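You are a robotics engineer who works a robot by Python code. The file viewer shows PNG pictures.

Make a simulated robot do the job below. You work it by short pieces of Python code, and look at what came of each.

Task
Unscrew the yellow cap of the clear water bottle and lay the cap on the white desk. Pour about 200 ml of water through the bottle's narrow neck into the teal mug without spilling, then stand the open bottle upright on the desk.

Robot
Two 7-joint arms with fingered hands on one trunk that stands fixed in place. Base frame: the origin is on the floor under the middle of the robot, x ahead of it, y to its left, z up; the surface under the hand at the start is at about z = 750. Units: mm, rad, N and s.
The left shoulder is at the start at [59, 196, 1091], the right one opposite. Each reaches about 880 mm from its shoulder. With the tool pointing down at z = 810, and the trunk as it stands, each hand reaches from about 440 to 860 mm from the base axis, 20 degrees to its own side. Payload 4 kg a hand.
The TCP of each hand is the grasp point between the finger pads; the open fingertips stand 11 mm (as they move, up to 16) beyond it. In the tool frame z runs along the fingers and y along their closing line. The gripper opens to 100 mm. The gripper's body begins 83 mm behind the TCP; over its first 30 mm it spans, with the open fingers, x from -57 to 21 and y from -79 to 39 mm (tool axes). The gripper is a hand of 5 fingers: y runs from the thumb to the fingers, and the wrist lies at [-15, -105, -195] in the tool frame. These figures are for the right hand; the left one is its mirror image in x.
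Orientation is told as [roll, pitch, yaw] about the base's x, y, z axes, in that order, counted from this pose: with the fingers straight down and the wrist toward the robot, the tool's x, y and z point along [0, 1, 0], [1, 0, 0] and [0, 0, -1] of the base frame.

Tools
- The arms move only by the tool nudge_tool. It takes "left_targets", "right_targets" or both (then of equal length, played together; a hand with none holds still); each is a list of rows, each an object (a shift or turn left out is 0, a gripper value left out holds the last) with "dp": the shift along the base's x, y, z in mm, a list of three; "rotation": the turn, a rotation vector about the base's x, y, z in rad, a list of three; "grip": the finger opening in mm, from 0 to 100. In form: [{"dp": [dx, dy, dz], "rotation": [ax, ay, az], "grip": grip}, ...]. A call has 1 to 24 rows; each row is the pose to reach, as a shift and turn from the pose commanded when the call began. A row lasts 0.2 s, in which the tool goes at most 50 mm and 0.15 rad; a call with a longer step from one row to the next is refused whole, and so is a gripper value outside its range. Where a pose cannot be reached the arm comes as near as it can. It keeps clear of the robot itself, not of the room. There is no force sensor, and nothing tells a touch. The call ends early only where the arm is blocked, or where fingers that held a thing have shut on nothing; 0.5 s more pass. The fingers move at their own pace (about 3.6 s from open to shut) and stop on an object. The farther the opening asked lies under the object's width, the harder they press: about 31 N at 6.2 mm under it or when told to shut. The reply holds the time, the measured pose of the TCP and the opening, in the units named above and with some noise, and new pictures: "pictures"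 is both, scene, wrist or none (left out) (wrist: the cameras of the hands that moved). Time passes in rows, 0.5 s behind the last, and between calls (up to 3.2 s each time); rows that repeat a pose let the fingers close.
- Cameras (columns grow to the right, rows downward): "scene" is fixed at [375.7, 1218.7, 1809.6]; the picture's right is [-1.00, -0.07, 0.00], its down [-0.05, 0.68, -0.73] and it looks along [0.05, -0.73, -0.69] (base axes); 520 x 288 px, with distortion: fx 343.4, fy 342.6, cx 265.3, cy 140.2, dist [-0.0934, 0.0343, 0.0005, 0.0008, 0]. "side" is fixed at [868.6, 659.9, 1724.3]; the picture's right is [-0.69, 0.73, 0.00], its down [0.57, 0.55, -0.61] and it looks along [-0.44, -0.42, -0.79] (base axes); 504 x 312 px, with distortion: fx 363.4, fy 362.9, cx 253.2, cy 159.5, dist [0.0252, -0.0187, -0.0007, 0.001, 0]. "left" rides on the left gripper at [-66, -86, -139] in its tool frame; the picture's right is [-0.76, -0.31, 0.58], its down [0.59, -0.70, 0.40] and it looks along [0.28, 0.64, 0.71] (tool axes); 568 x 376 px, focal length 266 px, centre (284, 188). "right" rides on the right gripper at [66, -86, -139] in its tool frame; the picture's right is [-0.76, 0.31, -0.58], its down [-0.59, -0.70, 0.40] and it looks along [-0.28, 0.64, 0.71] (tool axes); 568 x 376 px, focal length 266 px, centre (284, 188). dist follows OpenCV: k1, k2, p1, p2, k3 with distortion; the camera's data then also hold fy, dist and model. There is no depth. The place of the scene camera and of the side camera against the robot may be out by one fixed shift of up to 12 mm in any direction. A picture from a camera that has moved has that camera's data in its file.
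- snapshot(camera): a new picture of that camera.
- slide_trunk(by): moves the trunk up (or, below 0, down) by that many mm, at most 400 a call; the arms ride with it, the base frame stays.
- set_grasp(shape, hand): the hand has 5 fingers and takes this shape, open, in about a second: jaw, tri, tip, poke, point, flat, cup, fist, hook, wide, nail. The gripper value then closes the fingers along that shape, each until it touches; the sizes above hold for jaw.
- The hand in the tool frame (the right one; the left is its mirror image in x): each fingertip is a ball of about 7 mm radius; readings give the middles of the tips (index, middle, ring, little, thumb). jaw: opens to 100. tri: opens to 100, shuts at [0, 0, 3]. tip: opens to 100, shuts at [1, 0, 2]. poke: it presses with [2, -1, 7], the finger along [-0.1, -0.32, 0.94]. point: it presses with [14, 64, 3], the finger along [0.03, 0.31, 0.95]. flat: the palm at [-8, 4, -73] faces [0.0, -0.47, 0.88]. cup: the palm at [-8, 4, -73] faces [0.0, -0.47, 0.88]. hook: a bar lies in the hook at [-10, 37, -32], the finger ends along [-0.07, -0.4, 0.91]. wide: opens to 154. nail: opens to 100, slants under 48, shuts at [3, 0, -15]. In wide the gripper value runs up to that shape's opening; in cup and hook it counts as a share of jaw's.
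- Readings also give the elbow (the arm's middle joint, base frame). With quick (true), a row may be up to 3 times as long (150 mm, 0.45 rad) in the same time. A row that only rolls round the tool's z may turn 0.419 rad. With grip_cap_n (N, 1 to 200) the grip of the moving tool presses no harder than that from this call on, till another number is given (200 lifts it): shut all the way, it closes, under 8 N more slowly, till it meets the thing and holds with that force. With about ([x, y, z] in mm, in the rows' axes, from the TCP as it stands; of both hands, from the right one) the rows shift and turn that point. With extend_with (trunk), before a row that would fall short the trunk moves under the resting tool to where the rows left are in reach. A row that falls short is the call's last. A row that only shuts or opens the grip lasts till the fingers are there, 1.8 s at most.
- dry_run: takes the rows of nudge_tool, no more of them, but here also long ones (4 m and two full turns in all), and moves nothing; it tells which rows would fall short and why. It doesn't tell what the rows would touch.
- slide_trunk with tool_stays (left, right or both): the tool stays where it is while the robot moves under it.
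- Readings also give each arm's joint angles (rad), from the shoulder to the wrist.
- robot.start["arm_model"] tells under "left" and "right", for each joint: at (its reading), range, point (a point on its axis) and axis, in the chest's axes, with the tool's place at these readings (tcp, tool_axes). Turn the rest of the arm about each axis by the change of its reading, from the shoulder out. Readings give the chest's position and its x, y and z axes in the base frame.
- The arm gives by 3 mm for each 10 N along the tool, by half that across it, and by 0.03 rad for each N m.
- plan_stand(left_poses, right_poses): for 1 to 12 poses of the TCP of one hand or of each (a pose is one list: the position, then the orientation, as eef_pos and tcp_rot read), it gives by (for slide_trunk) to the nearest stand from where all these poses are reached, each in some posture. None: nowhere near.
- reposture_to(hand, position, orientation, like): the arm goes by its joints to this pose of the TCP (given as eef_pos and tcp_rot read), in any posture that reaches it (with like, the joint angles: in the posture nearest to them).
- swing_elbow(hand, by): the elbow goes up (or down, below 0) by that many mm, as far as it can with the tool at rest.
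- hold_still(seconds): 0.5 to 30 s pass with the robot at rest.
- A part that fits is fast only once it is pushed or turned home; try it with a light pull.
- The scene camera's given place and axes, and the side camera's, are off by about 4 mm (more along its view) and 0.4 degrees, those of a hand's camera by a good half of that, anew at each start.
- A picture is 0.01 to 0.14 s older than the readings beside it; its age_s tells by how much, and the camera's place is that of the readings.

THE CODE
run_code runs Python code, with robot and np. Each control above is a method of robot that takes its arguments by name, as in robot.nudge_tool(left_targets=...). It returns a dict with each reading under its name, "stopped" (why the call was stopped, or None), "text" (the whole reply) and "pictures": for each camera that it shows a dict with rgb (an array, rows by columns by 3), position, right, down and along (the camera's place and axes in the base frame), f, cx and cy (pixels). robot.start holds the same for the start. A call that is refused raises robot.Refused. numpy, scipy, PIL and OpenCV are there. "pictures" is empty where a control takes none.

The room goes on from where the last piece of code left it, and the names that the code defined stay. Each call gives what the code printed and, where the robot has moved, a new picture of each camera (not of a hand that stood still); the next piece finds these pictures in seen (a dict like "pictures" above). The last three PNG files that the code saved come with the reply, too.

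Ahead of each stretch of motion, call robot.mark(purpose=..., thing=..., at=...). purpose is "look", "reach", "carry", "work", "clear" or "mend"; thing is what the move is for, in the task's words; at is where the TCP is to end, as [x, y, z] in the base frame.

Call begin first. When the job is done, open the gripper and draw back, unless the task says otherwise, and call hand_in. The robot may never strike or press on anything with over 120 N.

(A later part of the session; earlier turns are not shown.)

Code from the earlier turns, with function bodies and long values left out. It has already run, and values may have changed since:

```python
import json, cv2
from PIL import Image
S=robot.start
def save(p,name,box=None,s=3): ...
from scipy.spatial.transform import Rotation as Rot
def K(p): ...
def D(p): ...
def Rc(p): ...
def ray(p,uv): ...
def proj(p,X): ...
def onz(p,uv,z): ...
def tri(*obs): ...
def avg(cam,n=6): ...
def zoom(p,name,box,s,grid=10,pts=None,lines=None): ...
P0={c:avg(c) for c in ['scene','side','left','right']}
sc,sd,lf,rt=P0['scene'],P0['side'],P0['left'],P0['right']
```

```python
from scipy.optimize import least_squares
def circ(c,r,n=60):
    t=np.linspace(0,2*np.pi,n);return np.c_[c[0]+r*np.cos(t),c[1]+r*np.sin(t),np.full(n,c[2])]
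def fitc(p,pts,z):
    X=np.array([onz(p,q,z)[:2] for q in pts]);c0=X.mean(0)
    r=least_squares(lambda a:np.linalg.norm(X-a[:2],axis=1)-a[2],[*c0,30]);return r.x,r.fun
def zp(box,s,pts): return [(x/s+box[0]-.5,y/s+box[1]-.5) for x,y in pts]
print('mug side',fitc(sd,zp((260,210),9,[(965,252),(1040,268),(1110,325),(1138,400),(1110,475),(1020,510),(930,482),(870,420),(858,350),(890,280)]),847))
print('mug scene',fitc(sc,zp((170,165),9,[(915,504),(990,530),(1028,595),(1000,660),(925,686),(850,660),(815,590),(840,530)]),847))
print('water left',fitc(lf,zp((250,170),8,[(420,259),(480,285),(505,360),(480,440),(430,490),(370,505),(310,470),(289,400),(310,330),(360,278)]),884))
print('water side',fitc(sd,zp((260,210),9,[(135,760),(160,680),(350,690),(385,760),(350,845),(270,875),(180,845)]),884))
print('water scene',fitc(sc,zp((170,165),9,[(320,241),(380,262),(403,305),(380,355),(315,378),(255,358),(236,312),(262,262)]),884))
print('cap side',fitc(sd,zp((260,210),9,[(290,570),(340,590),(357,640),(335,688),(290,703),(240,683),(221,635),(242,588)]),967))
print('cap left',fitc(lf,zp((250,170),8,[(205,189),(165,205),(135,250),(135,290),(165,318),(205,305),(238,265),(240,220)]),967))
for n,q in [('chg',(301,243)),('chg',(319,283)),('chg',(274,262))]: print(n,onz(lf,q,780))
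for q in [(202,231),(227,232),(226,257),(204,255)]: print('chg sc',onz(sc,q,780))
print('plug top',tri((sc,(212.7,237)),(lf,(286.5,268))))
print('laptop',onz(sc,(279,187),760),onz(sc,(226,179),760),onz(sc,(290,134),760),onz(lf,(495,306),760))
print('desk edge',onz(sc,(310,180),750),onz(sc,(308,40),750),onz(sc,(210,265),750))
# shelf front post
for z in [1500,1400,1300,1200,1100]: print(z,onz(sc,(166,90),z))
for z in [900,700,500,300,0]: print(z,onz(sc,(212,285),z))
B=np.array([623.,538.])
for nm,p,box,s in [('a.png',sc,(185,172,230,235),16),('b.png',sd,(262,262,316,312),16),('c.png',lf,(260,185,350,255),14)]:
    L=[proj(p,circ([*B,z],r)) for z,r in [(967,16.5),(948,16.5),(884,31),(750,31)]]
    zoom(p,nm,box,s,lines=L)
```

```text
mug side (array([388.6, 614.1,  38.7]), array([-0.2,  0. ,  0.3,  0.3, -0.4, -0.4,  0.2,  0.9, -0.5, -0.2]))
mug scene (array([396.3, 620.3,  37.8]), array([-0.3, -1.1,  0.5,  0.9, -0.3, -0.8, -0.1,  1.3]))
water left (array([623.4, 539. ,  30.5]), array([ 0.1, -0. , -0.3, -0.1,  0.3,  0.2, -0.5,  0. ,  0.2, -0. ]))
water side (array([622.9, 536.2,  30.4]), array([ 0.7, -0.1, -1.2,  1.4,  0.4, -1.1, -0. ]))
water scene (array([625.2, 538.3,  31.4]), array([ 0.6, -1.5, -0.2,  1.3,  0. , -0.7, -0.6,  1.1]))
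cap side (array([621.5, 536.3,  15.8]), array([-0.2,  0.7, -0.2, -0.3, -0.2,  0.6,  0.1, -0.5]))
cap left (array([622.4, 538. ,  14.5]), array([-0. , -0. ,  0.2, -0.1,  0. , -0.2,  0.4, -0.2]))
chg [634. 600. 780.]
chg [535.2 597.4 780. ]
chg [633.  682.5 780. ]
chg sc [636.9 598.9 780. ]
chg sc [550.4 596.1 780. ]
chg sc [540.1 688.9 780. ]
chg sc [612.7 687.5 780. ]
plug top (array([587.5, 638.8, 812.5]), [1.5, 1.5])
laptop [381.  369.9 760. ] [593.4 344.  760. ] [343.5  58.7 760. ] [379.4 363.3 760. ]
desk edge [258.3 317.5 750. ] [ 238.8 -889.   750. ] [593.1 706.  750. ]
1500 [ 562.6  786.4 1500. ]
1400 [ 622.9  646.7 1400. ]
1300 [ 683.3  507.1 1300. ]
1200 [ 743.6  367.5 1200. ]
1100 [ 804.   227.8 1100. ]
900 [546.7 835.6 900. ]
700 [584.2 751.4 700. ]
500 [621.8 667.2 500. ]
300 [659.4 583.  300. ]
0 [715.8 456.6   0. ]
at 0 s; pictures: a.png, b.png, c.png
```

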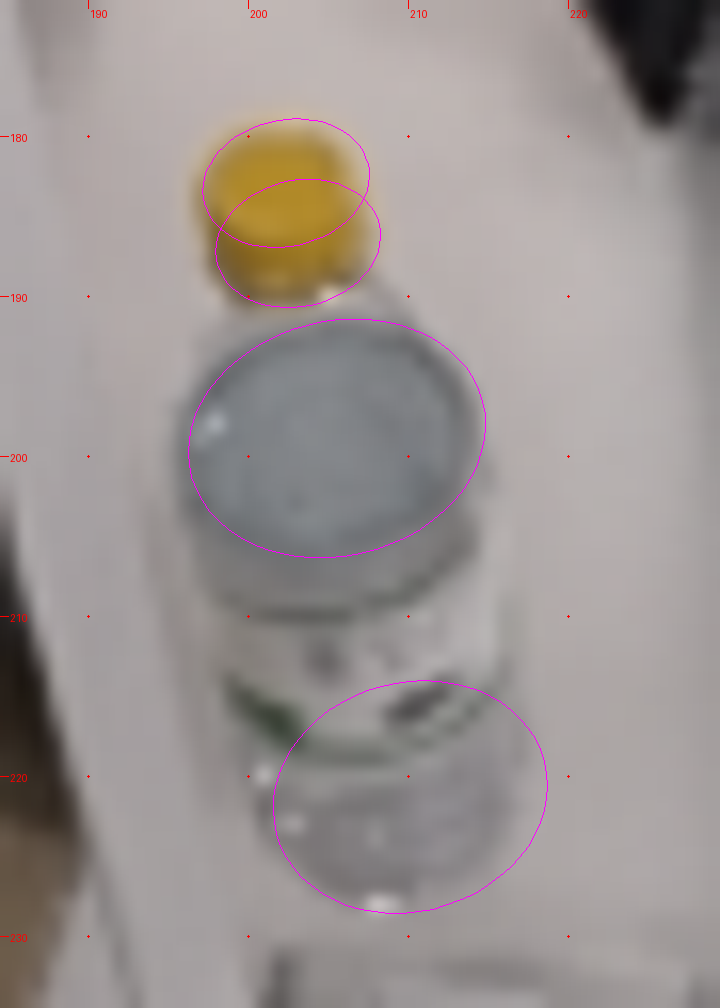

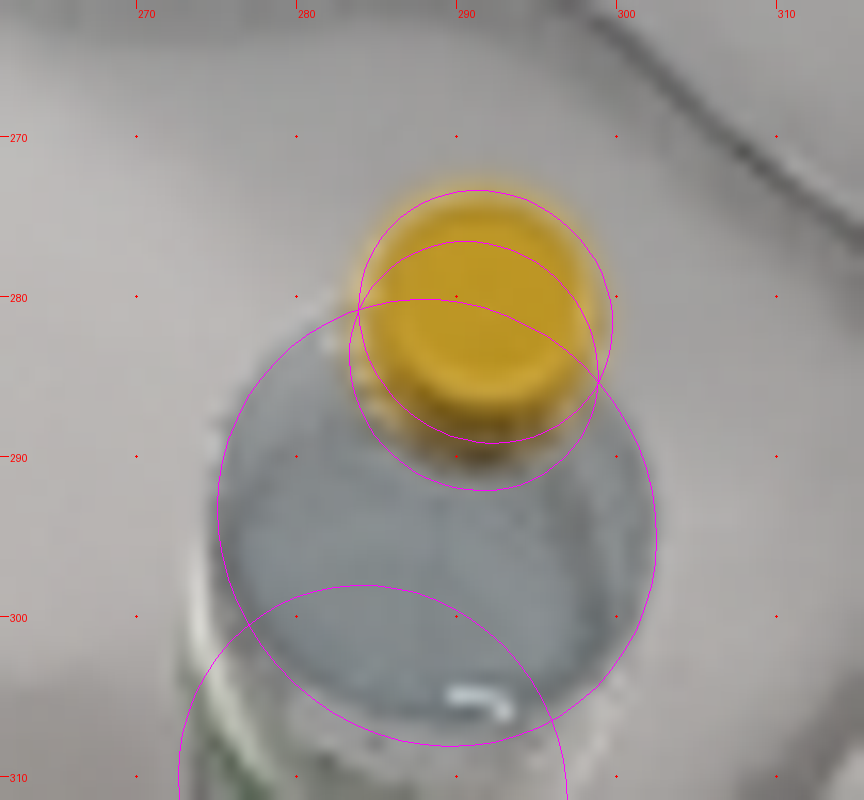

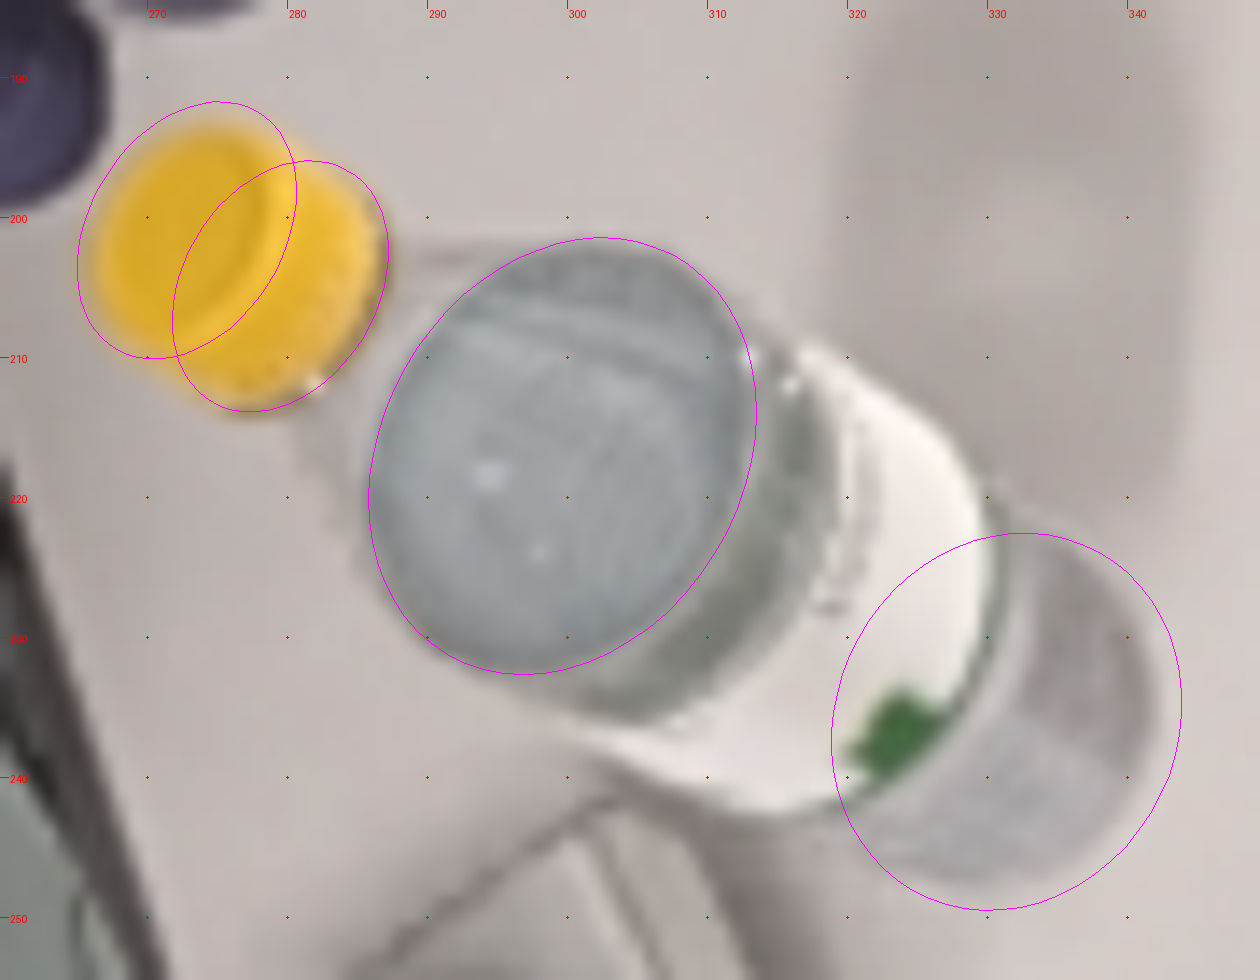

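```python
AM=S['arm_model']
R0=np.array([[0,1,0],[1,0,0],[0,0,-1.]]).T
def rpy2R(r): return Rot.from_euler('xyz',r).as_matrix()@R0
def R2rpy(R): return Rot.from_matrix(R@R0.T).as_euler('xyz')
def Rz(a): return Rot.from_rotvec([0,0,a]).as_matrix()
def RV(v): return Rot.from_rotvec(v).as_matrix()
def LG(R): return Rot.from_matrix(R).as_rotvec()
CH0=(np.array(S['chest position']),np.array(S['chest axes']).T)
def rod(a,t):
    Kx=np.array([[0,-a[2],a[1]],[a[2],0,-a[0]],[-a[1],a[0],0]]);return np.eye(3)+np.sin(t)*Kx+(1-np.cos(t))*Kx@Kx
AMn={h:{k:np.array(v,float) for k,v in AM[h].items()} for h in AM}
def fk(h,q,ch=None):
    ch=ch or CH0;m=AMn[h];R=ch[1].copy();t=ch[0].copy();pts=[];axs=[]
    for i in range(7):
        p=m['point'][i];a=m['axis'][i]/np.linalg.norm(m['axis'][i]);pts.append(R@p+t);axs.append(R@a)
        Ri=rod(a,q[i]-m['at'][i]);t=t+R@(p-Ri@p);R=R@Ri
    return R@m['tcp']+t,R@m['tool_axes'].T,np.array(pts),np.array(axs)
def ik(h,p,R,q0,ch=None,it=60,cen=0.02):
    m=AMn[h];lo,hi=m['range'].T;lo=lo+.03;hi=hi-.03;q=np.array(q0,float)
    for k in range(it):
        P,Rr,pts,axs=fk(h,q,ch);e=np.r_[(p-P)/300,LG(R@Rr.T)]
        if np.linalg.norm(e)<3e-4 and k>3:break
        J=np.r_[np.cross(axs,P-pts).T/300,axs.T]
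        w=np.ones(7)
        for _ in range(2):
            Jw=J*w;Ji=Jw.T@np.linalg.inv(Jw@Jw.T+1e-3*np.eye(6));dq=Ji@e
            u=(q-(lo+hi)/2)/((hi-lo)/2)
            if k<4: dq+=w*((np.eye(7)-Ji@Jw)@(-cen*u**5*3))
            bad=((q>=hi-1e-6)&(dq>0))|((q<=lo+1e-6)&(dq<0))
            if not bad.any():break
            w[bad]=0
        n=np.abs(dq).max();q=np.clip(q+dq*min(1,.3/(n+1e-9)),lo,hi)
    P,Rr,pts,axs=fk(h,q,ch)
    return q,np.linalg.norm(p-P),np.linalg.norm(LG(R@Rr.T)),pts
np.set_printoptions(precision=2,suppress=True,linewidth=170)
qL0=np.array(S['left_joint angles']);qR0=np.array(S['right_joint angles'])
print(fk('left',qL0)[:3]);print(fk('right',qR0)[:3])
Rside=np.array([[0,0,-1],[0,1,0],[1,0,0.]]).T
def path(h,p0,Ra,p1,Rb,q,n=12,ch=None,pr=True):
    w=LG(Rb@Ra.T)
    for s in np.linspace(0,1,n+1)[1:]:
        q,ep,er,pts=ik(h,p0+(p1-p0)*s,RV(w*s)@Ra,q,ch)
    if pr:print(q,round(ep,1),round(er,3),'elbow',pts[3].round(),'wrist',pts[5].round(),pts[6].round())
    return q
pL0=np.array(S['left_eef_pos']);pR0=np.array(S['right_eef_pos'])
for yaw in [-30,-20,-10,0,10]:
    print(yaw,end=' ');path('left',pL0,R0,np.array([638,538,850.]),Rz(np.radians(yaw))@Rside,qL0)
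for yaw in [-60,-40,-20,0]:
    print(yaw,end=' ');path('left',pL0,R0,np.array([470,450,850.]),Rz(np.radians(yaw))@Rside,qL0)
```

```text
(array([ 432.86,  450.45, 1148.15]), array([[-0.,  1.,  0.],
       [ 1.,  0.,  0.],
       [ 0.,  0., -1.]]), array([[  58.5 ,  125.79, 1090.94],
       [  58.51,  196.79, 1090.93],
       [  50.86,  296.78, 1114.28],
       [  58.48,  528.23, 1185.02],
       [ 147.23,  527.26, 1242.78],
       [ 327.48,  465.14, 1343.06],
       [ 360.6 ,  465.22, 1299.13]]))
(array([ 570.44,   72.03, 1177.73]), array([[ 0.,  1., -0.],
       [ 1., -0., -0.],
       [-0., -0., -1.]]), array([[  58.44, -124.61, 1090.89],
       [  58.42, -195.61, 1090.9 ],
       [ 151.15, -210.33, 1133.27],
       [ 367.89, -215.53, 1241.08],
       [ 417.14, -135.7 , 1290.09],
       [ 465.41,   57.26, 1372.82],
       [ 498.45,   57.21, 1328.83]]))
-30 [ 0.46  0.35  0.68  1.31  1.33 -0.64  0.35] 0.0 0.0 elbow [183. 331. 799.] wrist [417. 544. 835.] [471. 551. 835.]
-20 [ 0.43  0.26  0.66  1.43  1.06 -0.47  0.58] 0.0 0.0 elbow [178. 303. 786.] wrist [419. 506. 835.] [471. 522. 835.]
-10 [ 0.46  0.14  0.69  1.5   0.66 -0.37  0.84] 0.0 0.0 elbow [191. 263. 780.] wrist [428. 468. 835.] [477. 493. 835.]
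0 [ 0.54 -0.01  0.77  1.53  0.25 -0.29  1.04] 0.0 0.0 elbow [217. 215. 785.] wrist [443. 433. 835.] [487. 466. 835.]
10 [ 0.67 -0.16  0.89  1.52 -0.18 -0.18  1.24] 0.0 0.0 elbow [251. 166. 807.] wrist [464. 401. 835.] [502. 441. 835.]
-60 [ 0.14  0.32  0.89  1.61  1.68 -1.27  0.31] 0.0 0.0 elbow [ 81. 327. 773.] wrist [281. 566. 835.] [332. 545. 835.]
-40 [ 0.12  0.08  0.95  1.88  1.4  -1.03  0.43] 0.0 0.0 elbow [ 71. 248. 750.] wrist [253. 495. 835.] [308. 492. 835.]
-20 [ 0.08 -0.12  0.88  2.07  1.04 -0.7   0.61] 0.0 0.0 elbow [ 60. 179. 747.] wrist [251. 418. 835.] [303. 434. 835.]
0 [ 0.12 -0.32  0.79  2.16  0.42 -0.42  0.96] 0.0 0.0 elbow [ 76. 109. 758.] wrist [275. 345. 835.] [319. 378. 835.]
at 0 s; pictures: none, as the robot has not moved
```

```python
Rg=Rz(np.radians(-15))@Rside
r=robot.dry_run(left_targets=[{'dp':(np.array([520,560,930.])-pL0).tolist(),'rotation':LG(Rg@R0.T).tolist()},{'dp':(np.array([638,535,850.])-pL0).tolist(),'rotation':LG(Rg@R0.T).tolist()}])
print({k:v for k,v in r.items() if k!='pictures'})
for dz in [0,120]:
  ch=(CH0[0]+[0,0,dz],CH0[1])
  for C in [(480,440,958),(430,440,958)]:
    C=np.array(C,float);print('dz',dz,C)
    q1=path('right',pR0,R0,C,Rz(.8)@R0,qR0,ch=ch)
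    for sg in [-1,1]:
        q=q1
        for k in range(1,22):
            a=.8+sg*k*.2
            q,ep,er,pts=ik('right',C,Rz(a)@R0,q,ch)
            if k%4==0 or ep>1 or er>.01: print('  ',round(a,1),q,round(ep,1),round(er,3),pts[3].round(),pts[5].round())
            if ep>1 or er>.01:break
```

```text
{'stopped': None, 'text': 'every row is in reach\nleft fingertips at the last pose, as now bent (base frame): [[651.0, 587.0, 856.0], [656.0, 588.0, 839.0], [652.0, 590.0, 822.0], [630.0, 590.0, 807.0], [625.0, 477.0, 850.0]]', 'every row is in reach': '', 'left fingertips at the last pose, as now bent (base frame)': [[651.0, 587.0, 856.0], [656.0, 588.0, 839.0], [652.0, 590.0, 822.0], [630.0, 590.0, 807.0], [625.0, 477.0, 850.0]]}
dz 0 [480. 440. 958.]
[ 2.02 -0.37 -1.83  1.09 -1.63  0.87 -2.17] 94.5 0.161 elbow [ 355.  -44. 1180.] wrist [ 441.  259. 1135.] [ 466.  283. 1092.]
   0.6 [ 1.81 -0.37 -1.53  1.01 -2.03  1.24 -1.98] 127.4 0.282 [ 365.  -43. 1126.] [ 454.  262. 1146.]
   1.0 [ 1.94 -0.37 -1.74  0.93 -1.61  0.89 -2.45] 114.0 0.27 [ 359.  -43. 1161.] [ 480.  251. 1150.]
dz 0 [430. 440. 958.]
[ 1.81 -0.37 -1.47  1.08 -2.03  1.22 -2.09] 122.7 0.312 elbow [ 365.  -43. 1128.] wrist [ 430.  267. 1161.] [ 459.  287. 1119.]
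   0.6 [ 1.85 -0.37 -1.52  1.12 -2.03  1.3  -1.84] 128.7 0.323 [ 364.  -43. 1138.] [ 417.  270. 1159.]
   1.0 [ 1.75 -0.37 -1.4   1.06 -2.03  1.15 -2.37] 109.8 0.275 [ 367.  -43. 1110.] [ 439.  263. 1159.]
dz 120 [480. 440. 958.]
[ 1.47 -0.37 -1.54  0.99 -2.23  1.12 -2.28] 120.5 0.206 elbow [ 360.  -43. 1143.] wrist [ 456.  260. 1129.] [ 481.  279. 1083.]
   0.6 [ 1.47 -0.37 -1.54  1.01 -2.32  1.25 -2.03] 138.8 0.247 [ 359.  -43. 1140.] [ 447.  263. 1128.]
   1.0 [ 1.48 -0.37 -1.51  0.92 -2.14  1.02 -2.53] 119.8 0.229 [ 360.  -43. 1144.] [ 477.  253. 1132.]
dz 120 [430. 440. 958.]
[ 1.44 -0.37 -1.49  1.08 -2.34  1.26 -2.14] 135.1 0.302 elbow [ 358.  -43. 1135.] wrist [ 430.  267. 1139.] [ 456.  282. 1093.]
   0.6 [ 1.45 -0.37 -1.55  1.16 -2.34  1.34 -1.93] 129.7 0.239 [ 358.  -43. 1136.] [ 402.  272. 1131.]
   1.0 [ 1.39 -0.37 -1.4   1.05 -2.33  1.18 -2.44] 125.4 0.274 [ 354.  -43. 1121.] [ 443.  262. 1138.]
at 0 s; pictures: scene, side
```

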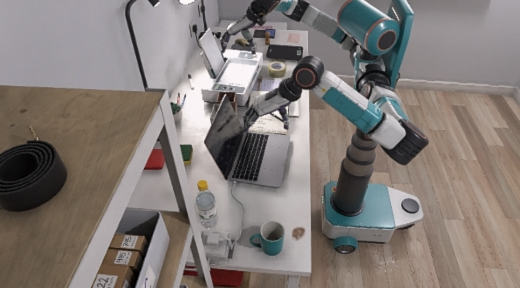

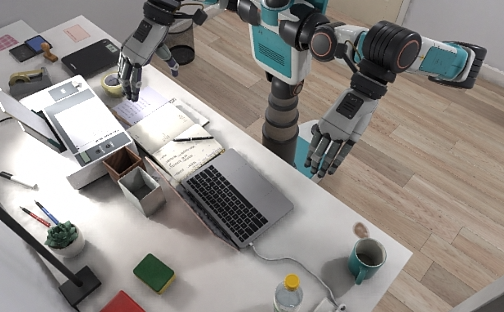

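```python
def yawrange(C,ch,T=np.eye(3),a0=0.,verbose=False):
    q1=path('right',pR0+(ch[0]-CH0[0]),R0,C,T@Rz(a0)@R0,qR0,ch=ch,pr=False,n=6);out=[]
    for sg in [-1,1]:
        q=q1;last=None
        for k in range(0,40):
            a=a0+sg*k*.2
            q,ep,er,pts=ik('right',C,T@Rz(a)@R0,q,ch,it=25)
            if ep>1 or er>.01:break
            last=a
            if verbose and k%3==0: print('  ',round(a,1),q,pts[3].round(),pts[5].round())
        out.append(None if last is None else round(last,1))
    return out
for dz in [0,100,200]:
  ch=(CH0[0]+[0,0,dz],CH0[1])
  for C in [(330,0,1020),(330,100,1020),(330,180,1020),(420,0,1020),(420,100,1020),(420,180,1020),(420,100,1080)]:
    C=np.array(C,float)
    print(dz,C,[yawrange(C,ch,RV([np.radians(t),0,0])) for t in [0,15,30]])
for dz in [100]:
  ch=(CH0[0]+[0,0,dz],CH0[1])
  q=path('left',pL0+[0,0,dz],R0,np.array([638,535,850.]),Rg,qL0,ch=ch)
  for P in [(330,100,910),(420,100,910),(420,0,910)]:
    for yaw in [-110,-90,-70,-50]:
        print(P,yaw,end=' ');path('left',np.array([638,535,850.]),Rg,np.array(P,float),Rz(np.radians(yaw))@Rside,q,ch=ch)
```

```text
0 [ 330.    0. 1020.] [[-5.0, 0.0], [None, None], [None, None]]
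0 [ 330.  100. 1020.] [[-5.0, 1.6], [-7.8, 1.4], [None, None]]
0 [ 330.  180. 1020.] [[-1.0, 1.6], [-7.8, 1.6], [-7.8, 3.4]]
0 [ 420.    0. 1020.] [[-5.2, 1.2], [-5.2, 1.2], [-7.8, 1.0]]
0 [ 420.  100. 1020.] [[-5.2, 1.4], [-7.8, 1.2], [-7.8, 1.2]]
0 [ 420.  180. 1020.] [[-1.0, 1.4], [-7.8, 1.4], [-7.8, 3.4]]
0 [ 420.  100. 1080.] [[-2.2, 1.4], [-5.4, 1.2], [-7.8, 1.2]]
100 [ 330.    0. 1020.] [[None, None], [None, None], [None, None]]
100 [ 330.  100. 1020.] [[-7.6, 1.6], [-5.2, 0.2], [None, None]]
100 [ 330.  180. 1020.] [[-0.8, 1.6], [-7.4, 3.2], [-7.0, 3.2]]
100 [ 420.    0. 1020.] [[-5.0, 1.2], [-7.8, 1.2], [None, None]]
100 [ 420.  100. 1020.] [[-7.8, 1.4], [-7.8, 1.2], [-7.4, 3.0]]
100 [ 420.  180. 1020.] [[-1.0, 1.4], [-7.8, 1.4], [-7.8, 3.2]]
100 [ 420.  100. 1080.] [[-5.4, 1.4], [-7.8, 1.2], [-7.8, 3.2]]
200 [ 330.    0. 1020.] [[None, None], [None, None], [None, None]]
200 [ 330.  100. 1020.] [[-7.0, 2.6], [-5.2, 2.8], [-5.6, 0.0]]
200 [ 330.  180. 1020.] [[-0.6, 2.6], [-5.2, 3.0], [-5.4, 0.2]]
200 [ 420.    0. 1020.] [[-4.8, 1.2], [-7.4, 1.8], [-7.6, 2.2]]
200 [ 420.  100. 1020.] [[-7.6, 1.4], [-7.4, 2.4], [-7.6, 2.8]]
200 [ 420.  180. 1020.] [[-1.0, 1.4], [-7.4, 2.6], [-7.6, 3.0]]
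200 [ 420.  100. 1080.] [[-7.8, 1.4], [-7.8, 2.6], [-7.4, 2.8]]
[ 0.44  0.19  0.69  1.17  1.66 -0.32 -0.15] 0.0 0.0 elbow [181. 281. 880.] wrist [422. 484. 835.] [473. 504. 835.]
(330, 100, 910) -110 [-0.2   0.3   0.18  2.03  1.87 -1.3   0.17] 0.0 0.0 elbow [-19. 303. 872.] wrist [298. 319. 895.] [314. 267. 895.]
(330, 100, 910) -90 [-0.42  0.16  0.23  2.2   1.76 -1.02  0.14] 0.0 0.0 elbow [-91. 259. 887.] wrist [225. 295. 895.] [258. 251. 895.]
(330, 100, 910) -70 [-0.61  0.02  0.17  2.33  1.67 -0.69  0.04] 0.0 0.0 elbow [-151.  208.  917.] wrist [164. 247. 895.] [211. 217. 895.]
(330, 100, 910) -50 [-0.76 -0.12  0.01  2.38  1.76 -0.33 -0.28] 0.0 0.0 elbow [-188.  155.  954.] wrist [124. 182. 895.] [178. 169. 895.]
(420, 100, 910) -110 [ 0.08  0.31  0.09  1.8   1.84 -1.3   0.2 ] 0.0 0.0 elbow [ 71. 305. 864.] wrist [388. 319. 895.] [404. 267. 895.]
(420, 100, 910) -90 [-0.14  0.22  0.15  2.02  1.69 -0.97  0.24] 0.0 0.0 elbow [ -1. 277. 861.] wrist [315. 295. 895.] [348. 251. 895.]
(420, 100, 910) -70 [-0.32  0.11  0.1   2.19  1.47 -0.61  0.3 ] 0.0 0.0 elbow [-63. 239. 871.] wrist [254. 247. 895.] [301. 217. 895.]
(420, 100, 910) -50 [-0.45 -0.07 -0.01  2.27  1.1  -0.29  0.42] 0.0 0.0 elbow [-104.  172.  888.] wrist [214. 182. 895.] [268. 169. 895.]
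(420, 0, 910) -110 [ 0.09  0.22 -0.11  1.86  1.67 -1.11  0.25] 0.0 0.0 elbow [ 76. 267. 854.] wrist [388. 219. 895.] [404. 167. 895.]
(420, 0, 910) -90 [-0.12  0.15 -0.11  2.06  1.46 -0.78  0.32] 0.0 0.0 elbow [  3. 245. 854.] wrist [315. 195. 895.] [348. 151. 895.]
(420, 0, 910) -70 [-0.31 -0.   -0.16  2.19  1.14 -0.48  0.4 ] 0.0 0.0 elbow [-60. 191. 867.] wrist [254. 147. 895.] [301. 117. 895.]
(420, 0, 910) -50 [-0.47 -0.24 -0.25  2.2   0.83 -0.19  0.41] 0.0 0.0 elbow [-103.  108.  900.] wrist [214.  82. 895.] [268.  69. 895.]
at 0 s; pictures: none, as the robot has not moved
```

```python
print('lamp',tri((sc,(157,4)),(rt,(495,45))))
print('screen corner R',tri((sc,(225,94)),(rt,(221,254)),(sd,(146,157))))
print('cable',[onz(sd,q,752).round() for q in [(258,254),(270,260),(288,258),(300,264),(317,277),(330,290),(337,305)]])
print('cable loop',tri((sd,(343,305)),(sc,(229,241))))
print('handle',tri((sd,(358,283)),(sc,(250,240))))
print('laptop',[onz(sd,q,762).round() for q in [(294,207),(232,148)]],'edge',[onz(sd,q,750).round() for q in [(412,253),(314,181),(200,98)]])
Rp=RV(-np.radians(88)*Rg[:,2])@Rg
print(Rp)
Lp=[[638,535,855,*R2rpy(Rg)],[415,65,915,*R2rpy(Rz(-1.3)@Rside)],[376,497,880,*R2rpy(Rp)]]
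Rps=[[410,80,1020,0,0,a] for a in [-3,-2,-1.5,-1,0,1.2]]+[[305,250,762,0,0,1.3]]
print(robot.plan_stand(left_poses=Lp)['text'])
print(robot.plan_stand(right_poses=Rps)['text'])
rows=[{'dp':(np.array([410,80,1020.])-pR0).tolist(),'rotation':[0,0,a]} for a in [-1,-1.5,-2,-2.5,-3,-3.5,-4,-3,-2,-1,0,.5,1,1.3,1.6]]
print(robot.dry_run(right_targets=rows)['text'])
ch=(CH0[0]+[0,0,120],CH0[1])
q=path('left',pL0,R0,np.array([638,535,855.]),Rg,qL0,ch=ch)
for yaw in [-15,0,15]:
    Ry=Rz(np.radians(yaw))@Rside;P=np.array([392,617,880.])-120*Ry[:,1]+15*Ry[:,2]
    q1=path('left',np.array([638,535,855.]),Rg,P+[0,0,30],Ry,q,ch=ch)
    q2=path('left',P+[0,0,30],Ry,P,RV(-np.radians(88)*Ry[:,2])@Ry,q1,ch=ch)
```

```text
lamp (array([ 880.09,  -42.39, 1306.26]), [3.3, 3.3])
screen corner R (array([630.93,  41.58, 957.76]), [2.5, 1.8, 1.3])
cable [array([560., 386., 752.]), array([550., 422., 752.]), array([511., 454., 752.]), array([501., 489., 752.]), array([498., 545., 752.]), array([502., 591., 752.]), array([520., 627., 752.])]
cable loop (array([532.3 , 641.36, 804.98]), [3.7, 3.7])
handle (array([464.13, 637.31, 811.76]), [2.6, 2.6])
laptop [array([378., 365., 762.]), array([345.,  63., 762.])] edge [array([259., 696., 750.]), array([253., 347., 750.]), array([ 247., -214.,  750.])]
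[[-0.26  0.01  0.97]
 [-0.97  0.03 -0.26]
 [-0.03 -1.    0.  ]]
by: 0.0
by: 0.0
right hand would fall short: row 15 (row 15: joint 7 at its end (1 is at the shoulder); short by 1.0 mm and 0.157 rad; another posture of the arm reaches the last pose; with extend_with the robot looks for a place from which the rows are in reach)
right fingertips at the last pose, as now bent (base frame): [[402.0, 135.0, 1021.0], [419.0, 137.0, 1017.0], [436.0, 138.0, 1021.0], [452.0, 134.0, 1042.0], [412.0, 22.0, 1018.0]]
[ 0.48  0.16  0.77  1.11  1.69 -0.39 -0.28] 0.0 0.0 elbow [194. 272. 903.] wrist [422. 484. 840.] [473. 504. 840.]
[-0.29  0.    0.84  1.97  1.62 -0.39  0.29] 0.0 0.0 elbow [-64. 220. 890.] wrist [160. 446. 895.] [211. 467. 895.]
[-0.2   0.26  0.97  1.95  1.2  -1.38  2.17] 0.0 0.0 elbow [-31. 310. 898.] wrist [182. 530. 985.] [225. 519. 952.]
[-0.06 -0.22  0.87  2.03  1.   -0.29  0.6 ] 0.0 0.0 elbow [ 12. 145. 873.] wrist [212. 392. 895.] [256. 425. 895.]
[ 0.24 -0.07  1.17  2.06  0.7  -1.58  2.11] 0.0 0.0 elbow [108. 200. 870.] wrist [212. 478. 985.] [256. 480. 952.]
[ 0.17 -0.37  0.91  1.98  0.21 -0.14  1.1 ] 0.0 0.0 elbow [ 91.  95. 883.] wrist [276. 353. 895.] [310. 396. 895.]
[ 0.31 -0.18  1.08  2.09  0.42 -1.37  2.29] 0.0 0.0 elbow [135. 162. 877.] wrist [254. 437. 985.] [296. 449. 952.]
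at 0 s; pictures: scene, side
```

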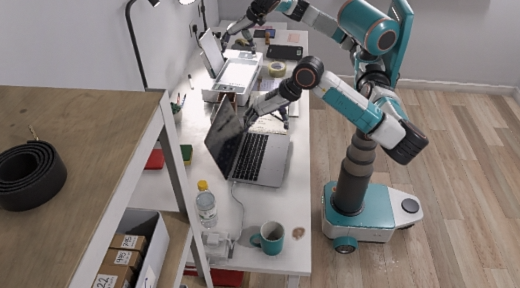

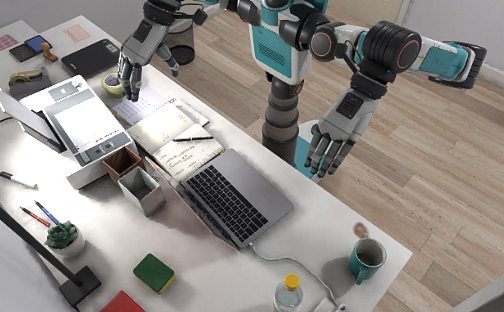

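```python
CMD={'left':[pL0.copy(),R0.copy()],'right':[pR0.copy(),R0.copy()]}
LAST=dict(S)
def show(r,hs=('left','right')):
    global LAST
    LAST=r
    print('t',r.get('time'),'stopped',r['stopped'],'chest',r.get('chest position'),r['chest axes'][0])
    for h in hs:
        print(' ',h,r[h+'_eef_pos'],r[h+'_tcp_rot'],'grip',r[h+'_grip_width'],'q',r[h+'_joint angles'],'elbow',r[h+'_elbow'])
        print('    err',np.array(r[h+'_eef_pos'])-CMD[h][0],np.degrees(LG(rpy2R(r[h+'_tcp_rot'])@CMD[h][1].T)))
def chest(): return (np.array(LAST['chest position']),np.array(LAST['chest axes']).T)
def torows(h,poses):
    p0,Ra=CMD[h];rows=[]
    for P in poses:
        d={'dp':(np.array(P[0])-p0).tolist(),'rotation':LG(P[1]@Ra.T).tolist()}
        if len(P)>2 and P[2] is not None:d['grip']=float(P[2])
        rows.append(d)
    return rows
def go(left=None,right=None,dry=False,**kw):
    a={}
    if left:a['left_targets']=torows('left',left)
    if right:a['right_targets']=torows('right',right)
    if dry: 
        t=robot.dry_run(**a)['text'];print(t.split('\n')[0]);return t
    r=robot.nudge_tool(**a,**kw)
    for h,x in (('left',left),('right',right)):
        if x:CMD[h]=[np.array(x[-1][0],float),x[-1][1].copy()]
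    show(r,[h for h,x in (('left',left),('right',right)) if x])
    if r['stopped']:print(r['text'])
    return r
def ease(n,a=.2):
    t=(np.arange(n)+.5)/n;v=np.minimum(1,np.minimum(t,1-t)/a);s=np.cumsum(v);return s/s[-1]
def bez(pts,s):
    pts=[np.array(p,float) for p in pts]
    while len(pts)>1:pts=[a+(b-a)*s for a,b in zip(pts,pts[1:])]
    return pts[0]
def curve(h,pts,R1,n,grip=None,start=None,a=.2):
    p0,Ra=start or CMD[h];w=LG(R1@Ra.T)
    return [(bez([p0]+list(pts),s),RV(w*s)@Ra,grip) for s in ease(n,a)]
Rg=Rz(np.radians(-10))@Rside
G=np.array([623,538,866.])+8*Rg[:,2]
robot.mark(purpose='reach',thing='clear water bottle',at=G.tolist())
r=robot.slide_trunk(by=110,tool_stays='both');show(r);print(r['text'])
```

```text
t 2.6 stopped None chest [18.1, -0.5, 1201.0] [0.9983, -0.0003, -0.0585]
  left [434.8, 449.5, 1146.5] [0.0, 0.001, 0.001] grip 99.7 q [0.403, 1.326, 0.295, 1.955, 1.349, -1.646, 0.304] elbow [88.9, 532.4, 1140.3]
    err [ 1.  -1.5 -1.7] [-0.    0.06  0.06]
  right [571.4, 71.4, 1177.1] [-0.001, 0.003, 0.0] grip 100.0 q [1.897, 0.204, -1.421, 1.497, -1.944, 1.609, -1.885] elbow [363.9, -233.4, 1297.2]
    err [ 1.   0.2 -0.2] [-0.06  0.17  0.  ]
time: 2.6
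left_eef_pos: [434.8, 449.5, 1146.5]
left_tcp_rot: [0.0, 0.001, 0.001]
left_grip_width: 99.7
left_shape: jaw
left_fingertips: [[-6.4, 55.1, -0.3], [10.9, 57.4, 3.8], [28.2, 57.8, -0.3], [43.0, 52.9, -20.7], [0.3, -57.6, 2.3]]
left_joint angles: [0.403, 1.326, 0.295, 1.955, 1.349, -1.646, 0.304]
left_elbow: [88.9, 532.4, 1140.3]
right_eef_pos: [571.4, 71.4, 1177.1]
right_tcp_rot: [-0.001, 0.003, 0.0]
right_grip_width: 100.0
right_shape: jaw
right_fingertips: [[5.9, 55.4, -0.3], [-11.9, 56.5, 3.5], [-27.3, 57.2, 0.0], [-42.3, 52.3, -21.7], [0.3, -58.2, 2.6]]
right_joint angles: [1.897, 0.204, -1.421, 1.497, -1.944, 1.609, -1.885]
right_elbow: [363.9, -233.4, 1297.2]
trunk travel left (down, up): [-400.0, 346.0]
chest position: [18.1, -0.5, 1201.0]
chest axes: [[0.9983, -0.0003, -0.0585], [0.0002, 1.0, -0.0002], [0.0585, 0.0002, 0.9983]]
at 3 s; pictures: scene, side
```

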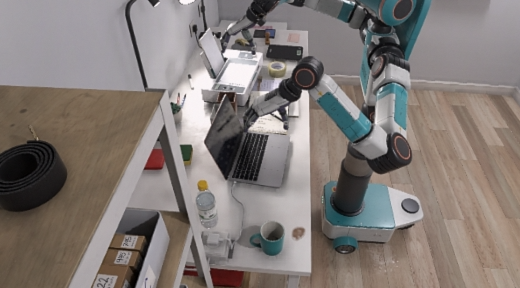

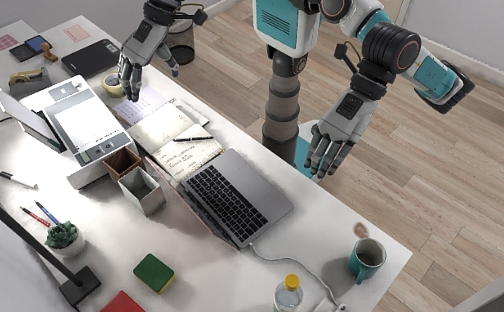

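```python
PG=G-80*Rg[:,2]+[0,0,45]
tr=curve('left',[[490,535,1000],PG],Rg,19)
def sim(h,tr,every=3):
    q=np.array(LAST[h+'_joint angles']);ch=chest()
    for i,P in enumerate(tr):
        q,ep,er,pts=ik(h,P[0],P[1],q,ch)
        if i%every==0 or i==len(tr)-1:print(i,P[0].round(),q,round(ep,1),pts[3].round(),pts[5].round())
sim('left',tr)
t=go(left=tr,dry=True)
if t.startswith('every'):
    r=go(left=tr)
    P1={c:avg(c,4) for c in ['left']}
    L=[proj(P1['left'],circ([*B,z],r)) for z,r in [(967,15.5),(948,15.5),(884,31),(750,31)]]
    zoom(P1['left'],'a.png',(0,0,568,376),3,grid=20,lines=L)
```

```text
0 [ 435.  452. 1146.] [ 0.37  1.33  0.33  1.95  1.36 -1.62  0.31] 0.0 [  87.  531. 1141.] [ 328.  469. 1339.]
3 [ 449.  473. 1108.] [ 0.16  1.12  0.57  1.95  1.22 -1.54  0.34] 0.0 [  77.  511. 1068.] [ 313.  503. 1281.]
6 [ 472.  500. 1055.] [ 0.05  0.84  0.7   1.93  1.09 -1.3   0.41] 0.0 [ 58. 465. 986.] [ 296.  535. 1186.]
9 [ 495.  521. 1007.] [ 0.04  0.59  0.74  1.86  1.   -1.04  0.47] 0.0 [ 56. 402. 925.] [ 290.  543. 1090.]
12 [519. 537. 963.] [ 0.11  0.35  0.76  1.75  0.96 -0.77  0.51] 0.0 [ 75. 333. 886.] [300. 528. 998.]
15 [542. 548. 925.] [ 0.2   0.16  0.78  1.61  0.99 -0.49  0.52] 0.0 [106. 273. 871.] [326. 497. 922.]
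18 [552. 551. 911.] [ 0.23  0.12  0.78  1.54  1.04 -0.36  0.52] 0.0 [117. 257. 871.] [342. 481. 896.]
every row is in reach
t 7.4 stopped None chest [17.4, 0.5, 1202.8] [0.9983, 0.0004, -0.0582]
  left [549.9, 549.0, 911.0] [-1.567, 0.001, 1.398] grip 99.7 q [0.211, 0.127, 0.749, 1.548, 1.014, -0.339, 0.564] elbow [113.6, 258.7, 870.0]
    err [-2.19 -1.5   0.  ] [-0.02  0.22  0.1 ]
at 7 s; pictures: scene, left, side, a.png
```

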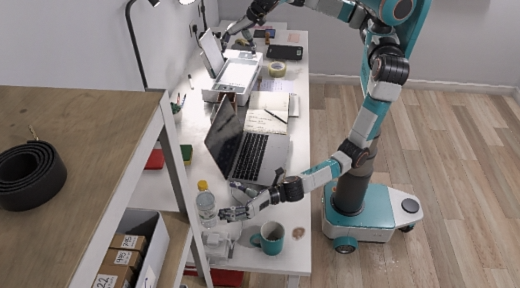

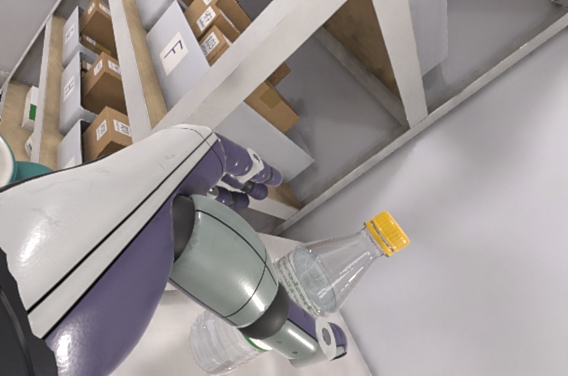

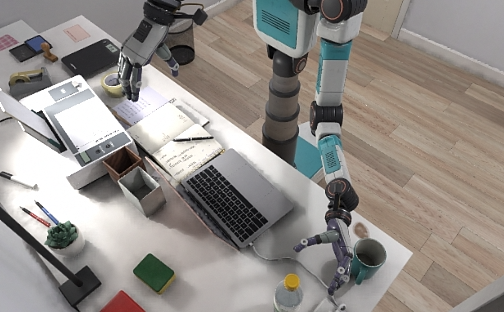

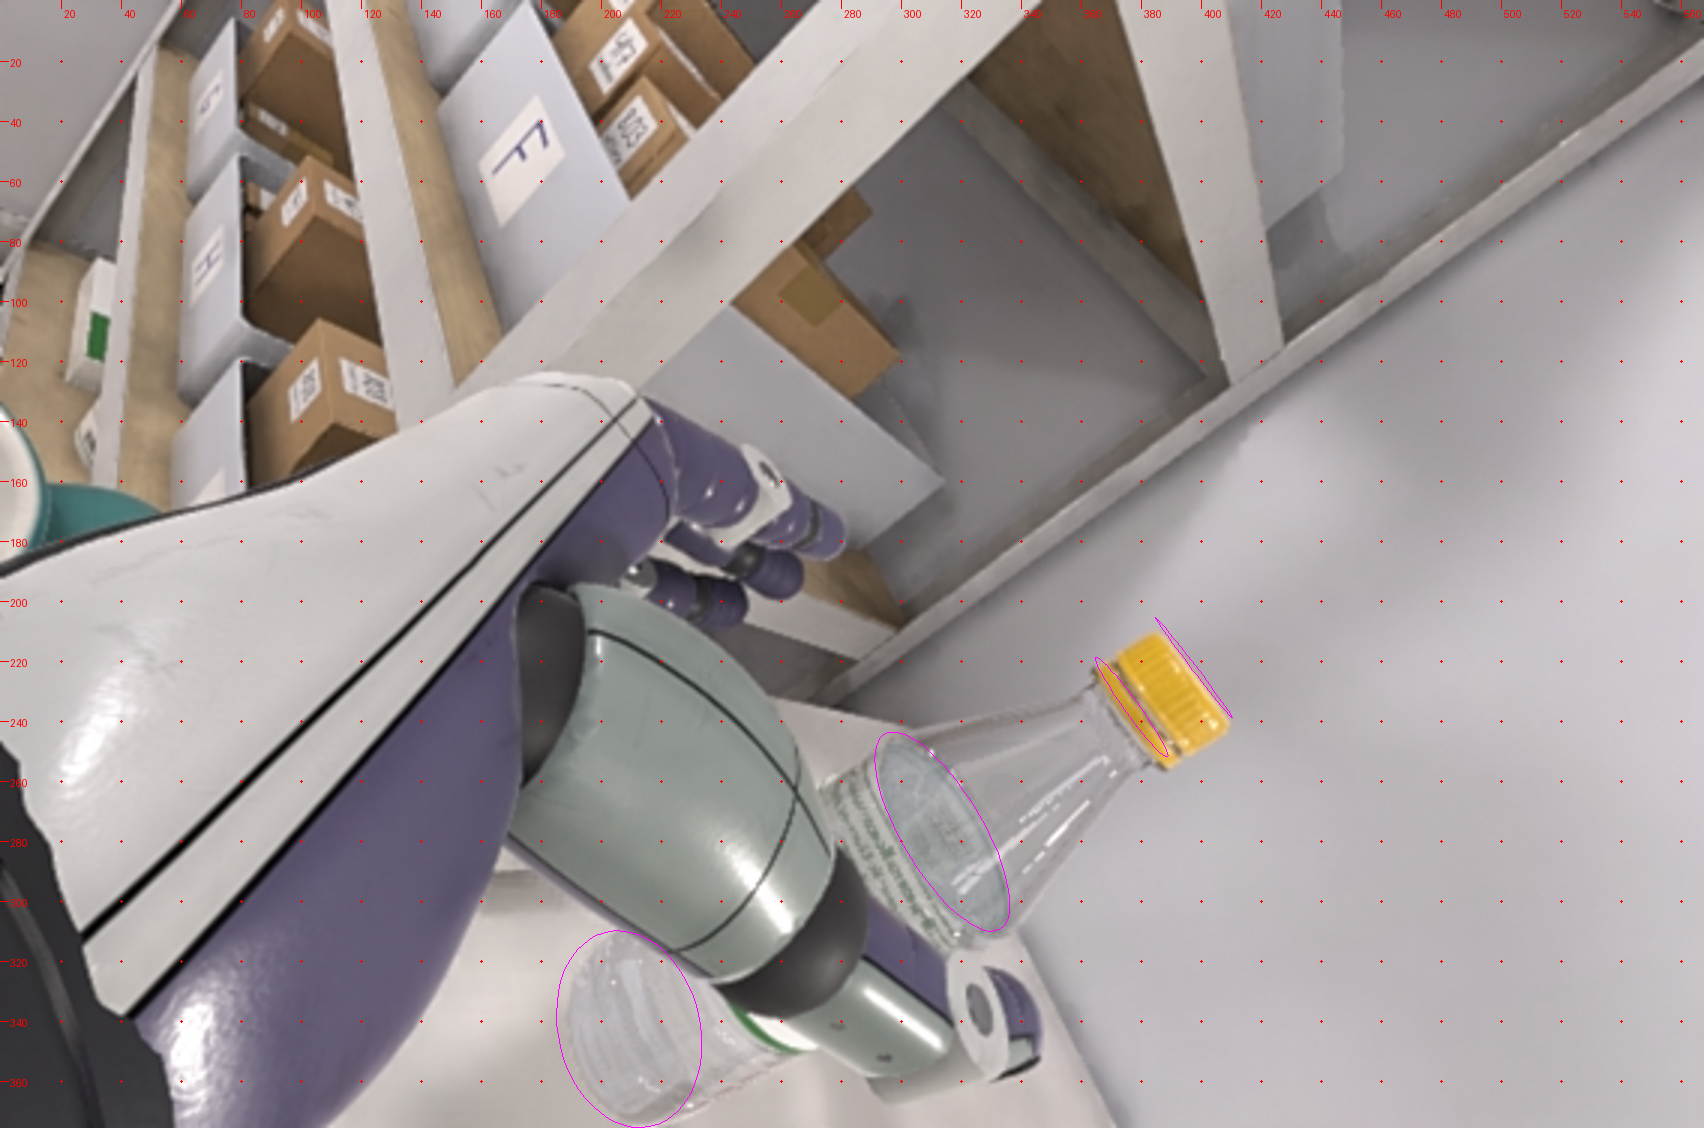

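```python
def rect(p,name,O,ax,h0,h1,w=45,s=6,prof=None):
    from PIL import ImageDraw
    O=np.array(O,float);ax=np.array(ax,float);v=O-p['position'];v-=ax*(v@ax);d=np.linalg.norm(v);v/=d;u=np.cross(v,ax)
    U,H=np.meshgrid(np.arange(-w,w,1/s),np.arange(h1,h0,-1/s))
    X=O+U[...,None]*u+H[...,None]*ax
    c=(X-p['position'])@Rc(p).T
    if 'dist' in p: m=proj(p,X.reshape(-1,3)).reshape(*U.shape,2).astype(np.float32)
    else: m=np.stack([c[...,0]/c[...,2]*p['f']+p['cx'],c[...,1]/c[...,2]*p['f']+p['cy']],-1).astype(np.float32)
    a=cv2.remap(p['rgb'],m[...,0],m[...,1],cv2.INTER_CUBIC)
    im=Image.fromarray(a);dr=ImageDraw.Draw(im)
    for h in range(int(np.ceil(h0/10))*10,int(h1),10):
        y=(h1-h)*s;dr.text((0,y-5),str(h),fill='red')
        for uu in range(-(w//10)*10,w,10):
            x=(uu+w)*s;dr.ellipse([x-1,y-1,x+1,y+1],fill='red' if uu else 'blue')
    if prof is not None:
        for sg in (-1,1): dr.line([((sg*r+w)*s,(h1-h)*s) for h,r in prof],fill=(255,0,255))
    if name:im.save(name)
    print('dist',round(d,1),'u',u,'cam h',round((p['position']-O)@ax,1));return im
P1['left']=avg('left',8)
print(P1['left']['position'])
rect(P1['left'],'a.png',[623,538,750],[0,0,1],95,230,s=9)
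rect(P1['left'],'b.png',[623,538,750],[0,0,1],-45,100,s=8)
```

```text
[400.3 487.3 975.9]
dist 228.4 u [ 0.22 -0.98  0.  ] cam h 225.9
dist 228.4 u [ 0.22 -0.98  0.  ] cam h 225.9
at 7 s; pictures: a.png, b.png
```

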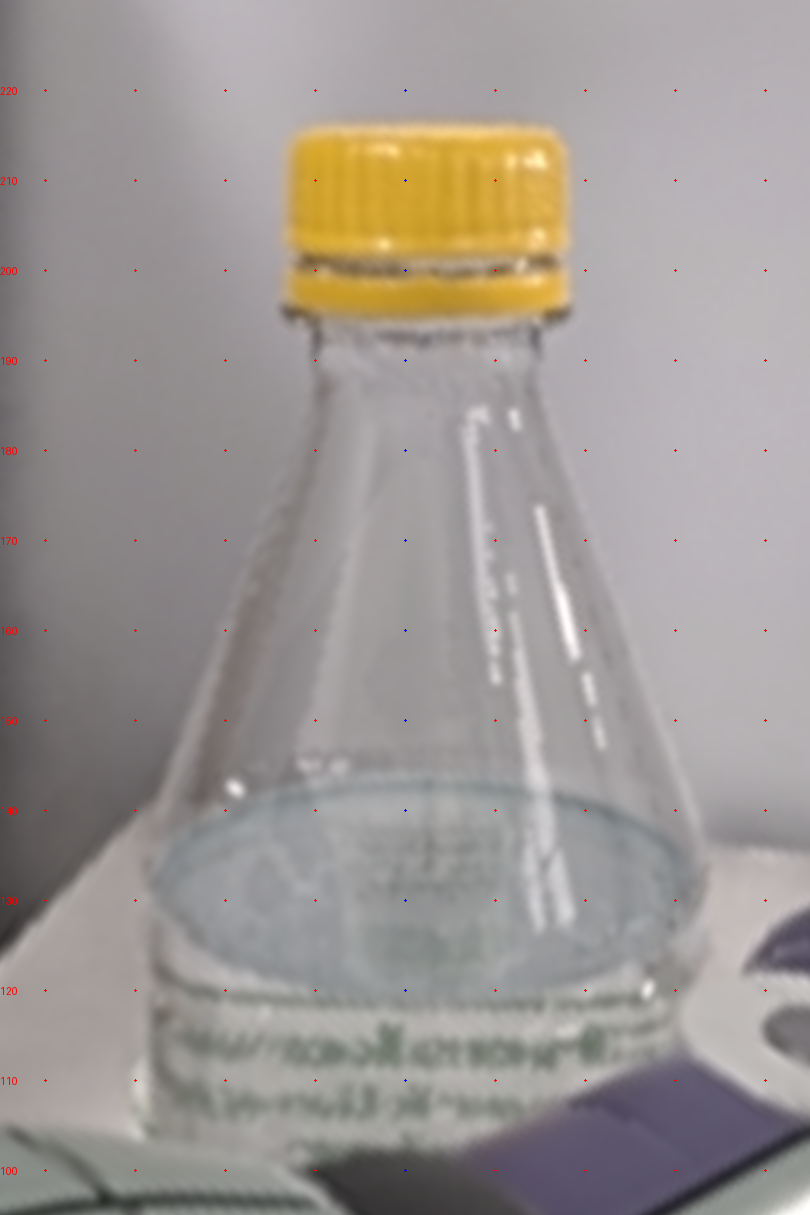

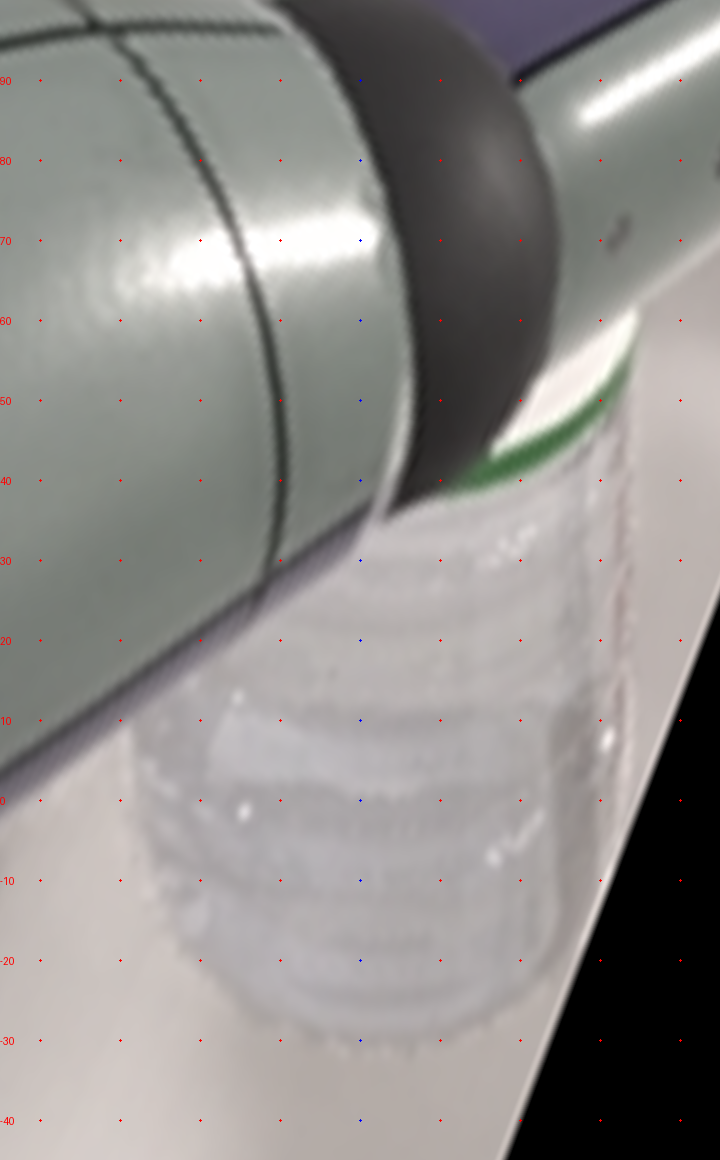

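```python
B=np.array([623.5,535.8])
G=np.array([B[0]+1,B[1]+.7,856.])+8*Rg[:,2]
tr=curve('left',[G-35*Rg[:,2]+[0,0,12],G],Rg,7)
r=go(left=tr)
p=avg('left',3);P2=p
L=[proj(p,circ([*B,z],r)) for z,r in [(965.5,15.7),(946,15.7),(882.5,31),(750,31)]]
zoom(p,'a.png',(150,50,568,376),4,grid=20,lines=L)
```

```text
t 9.3 stopped None chest [17.1, 0.3, 1203.3] [0.9983, 0.0, -0.0577]
  left [631.8, 532.7, 856.2] [-1.573, -0.003, 1.396] grip 99.7 q [0.265, 0.496, 0.094, 1.122, 1.344, 0.239, 0.707] elbow [131.3, 362.7, 913.4]
    err [-0.58 -2.41  0.2 ] [ 0.15 -0.15 -0.02]
at 9 s; pictures: scene, left, side, a.png
```

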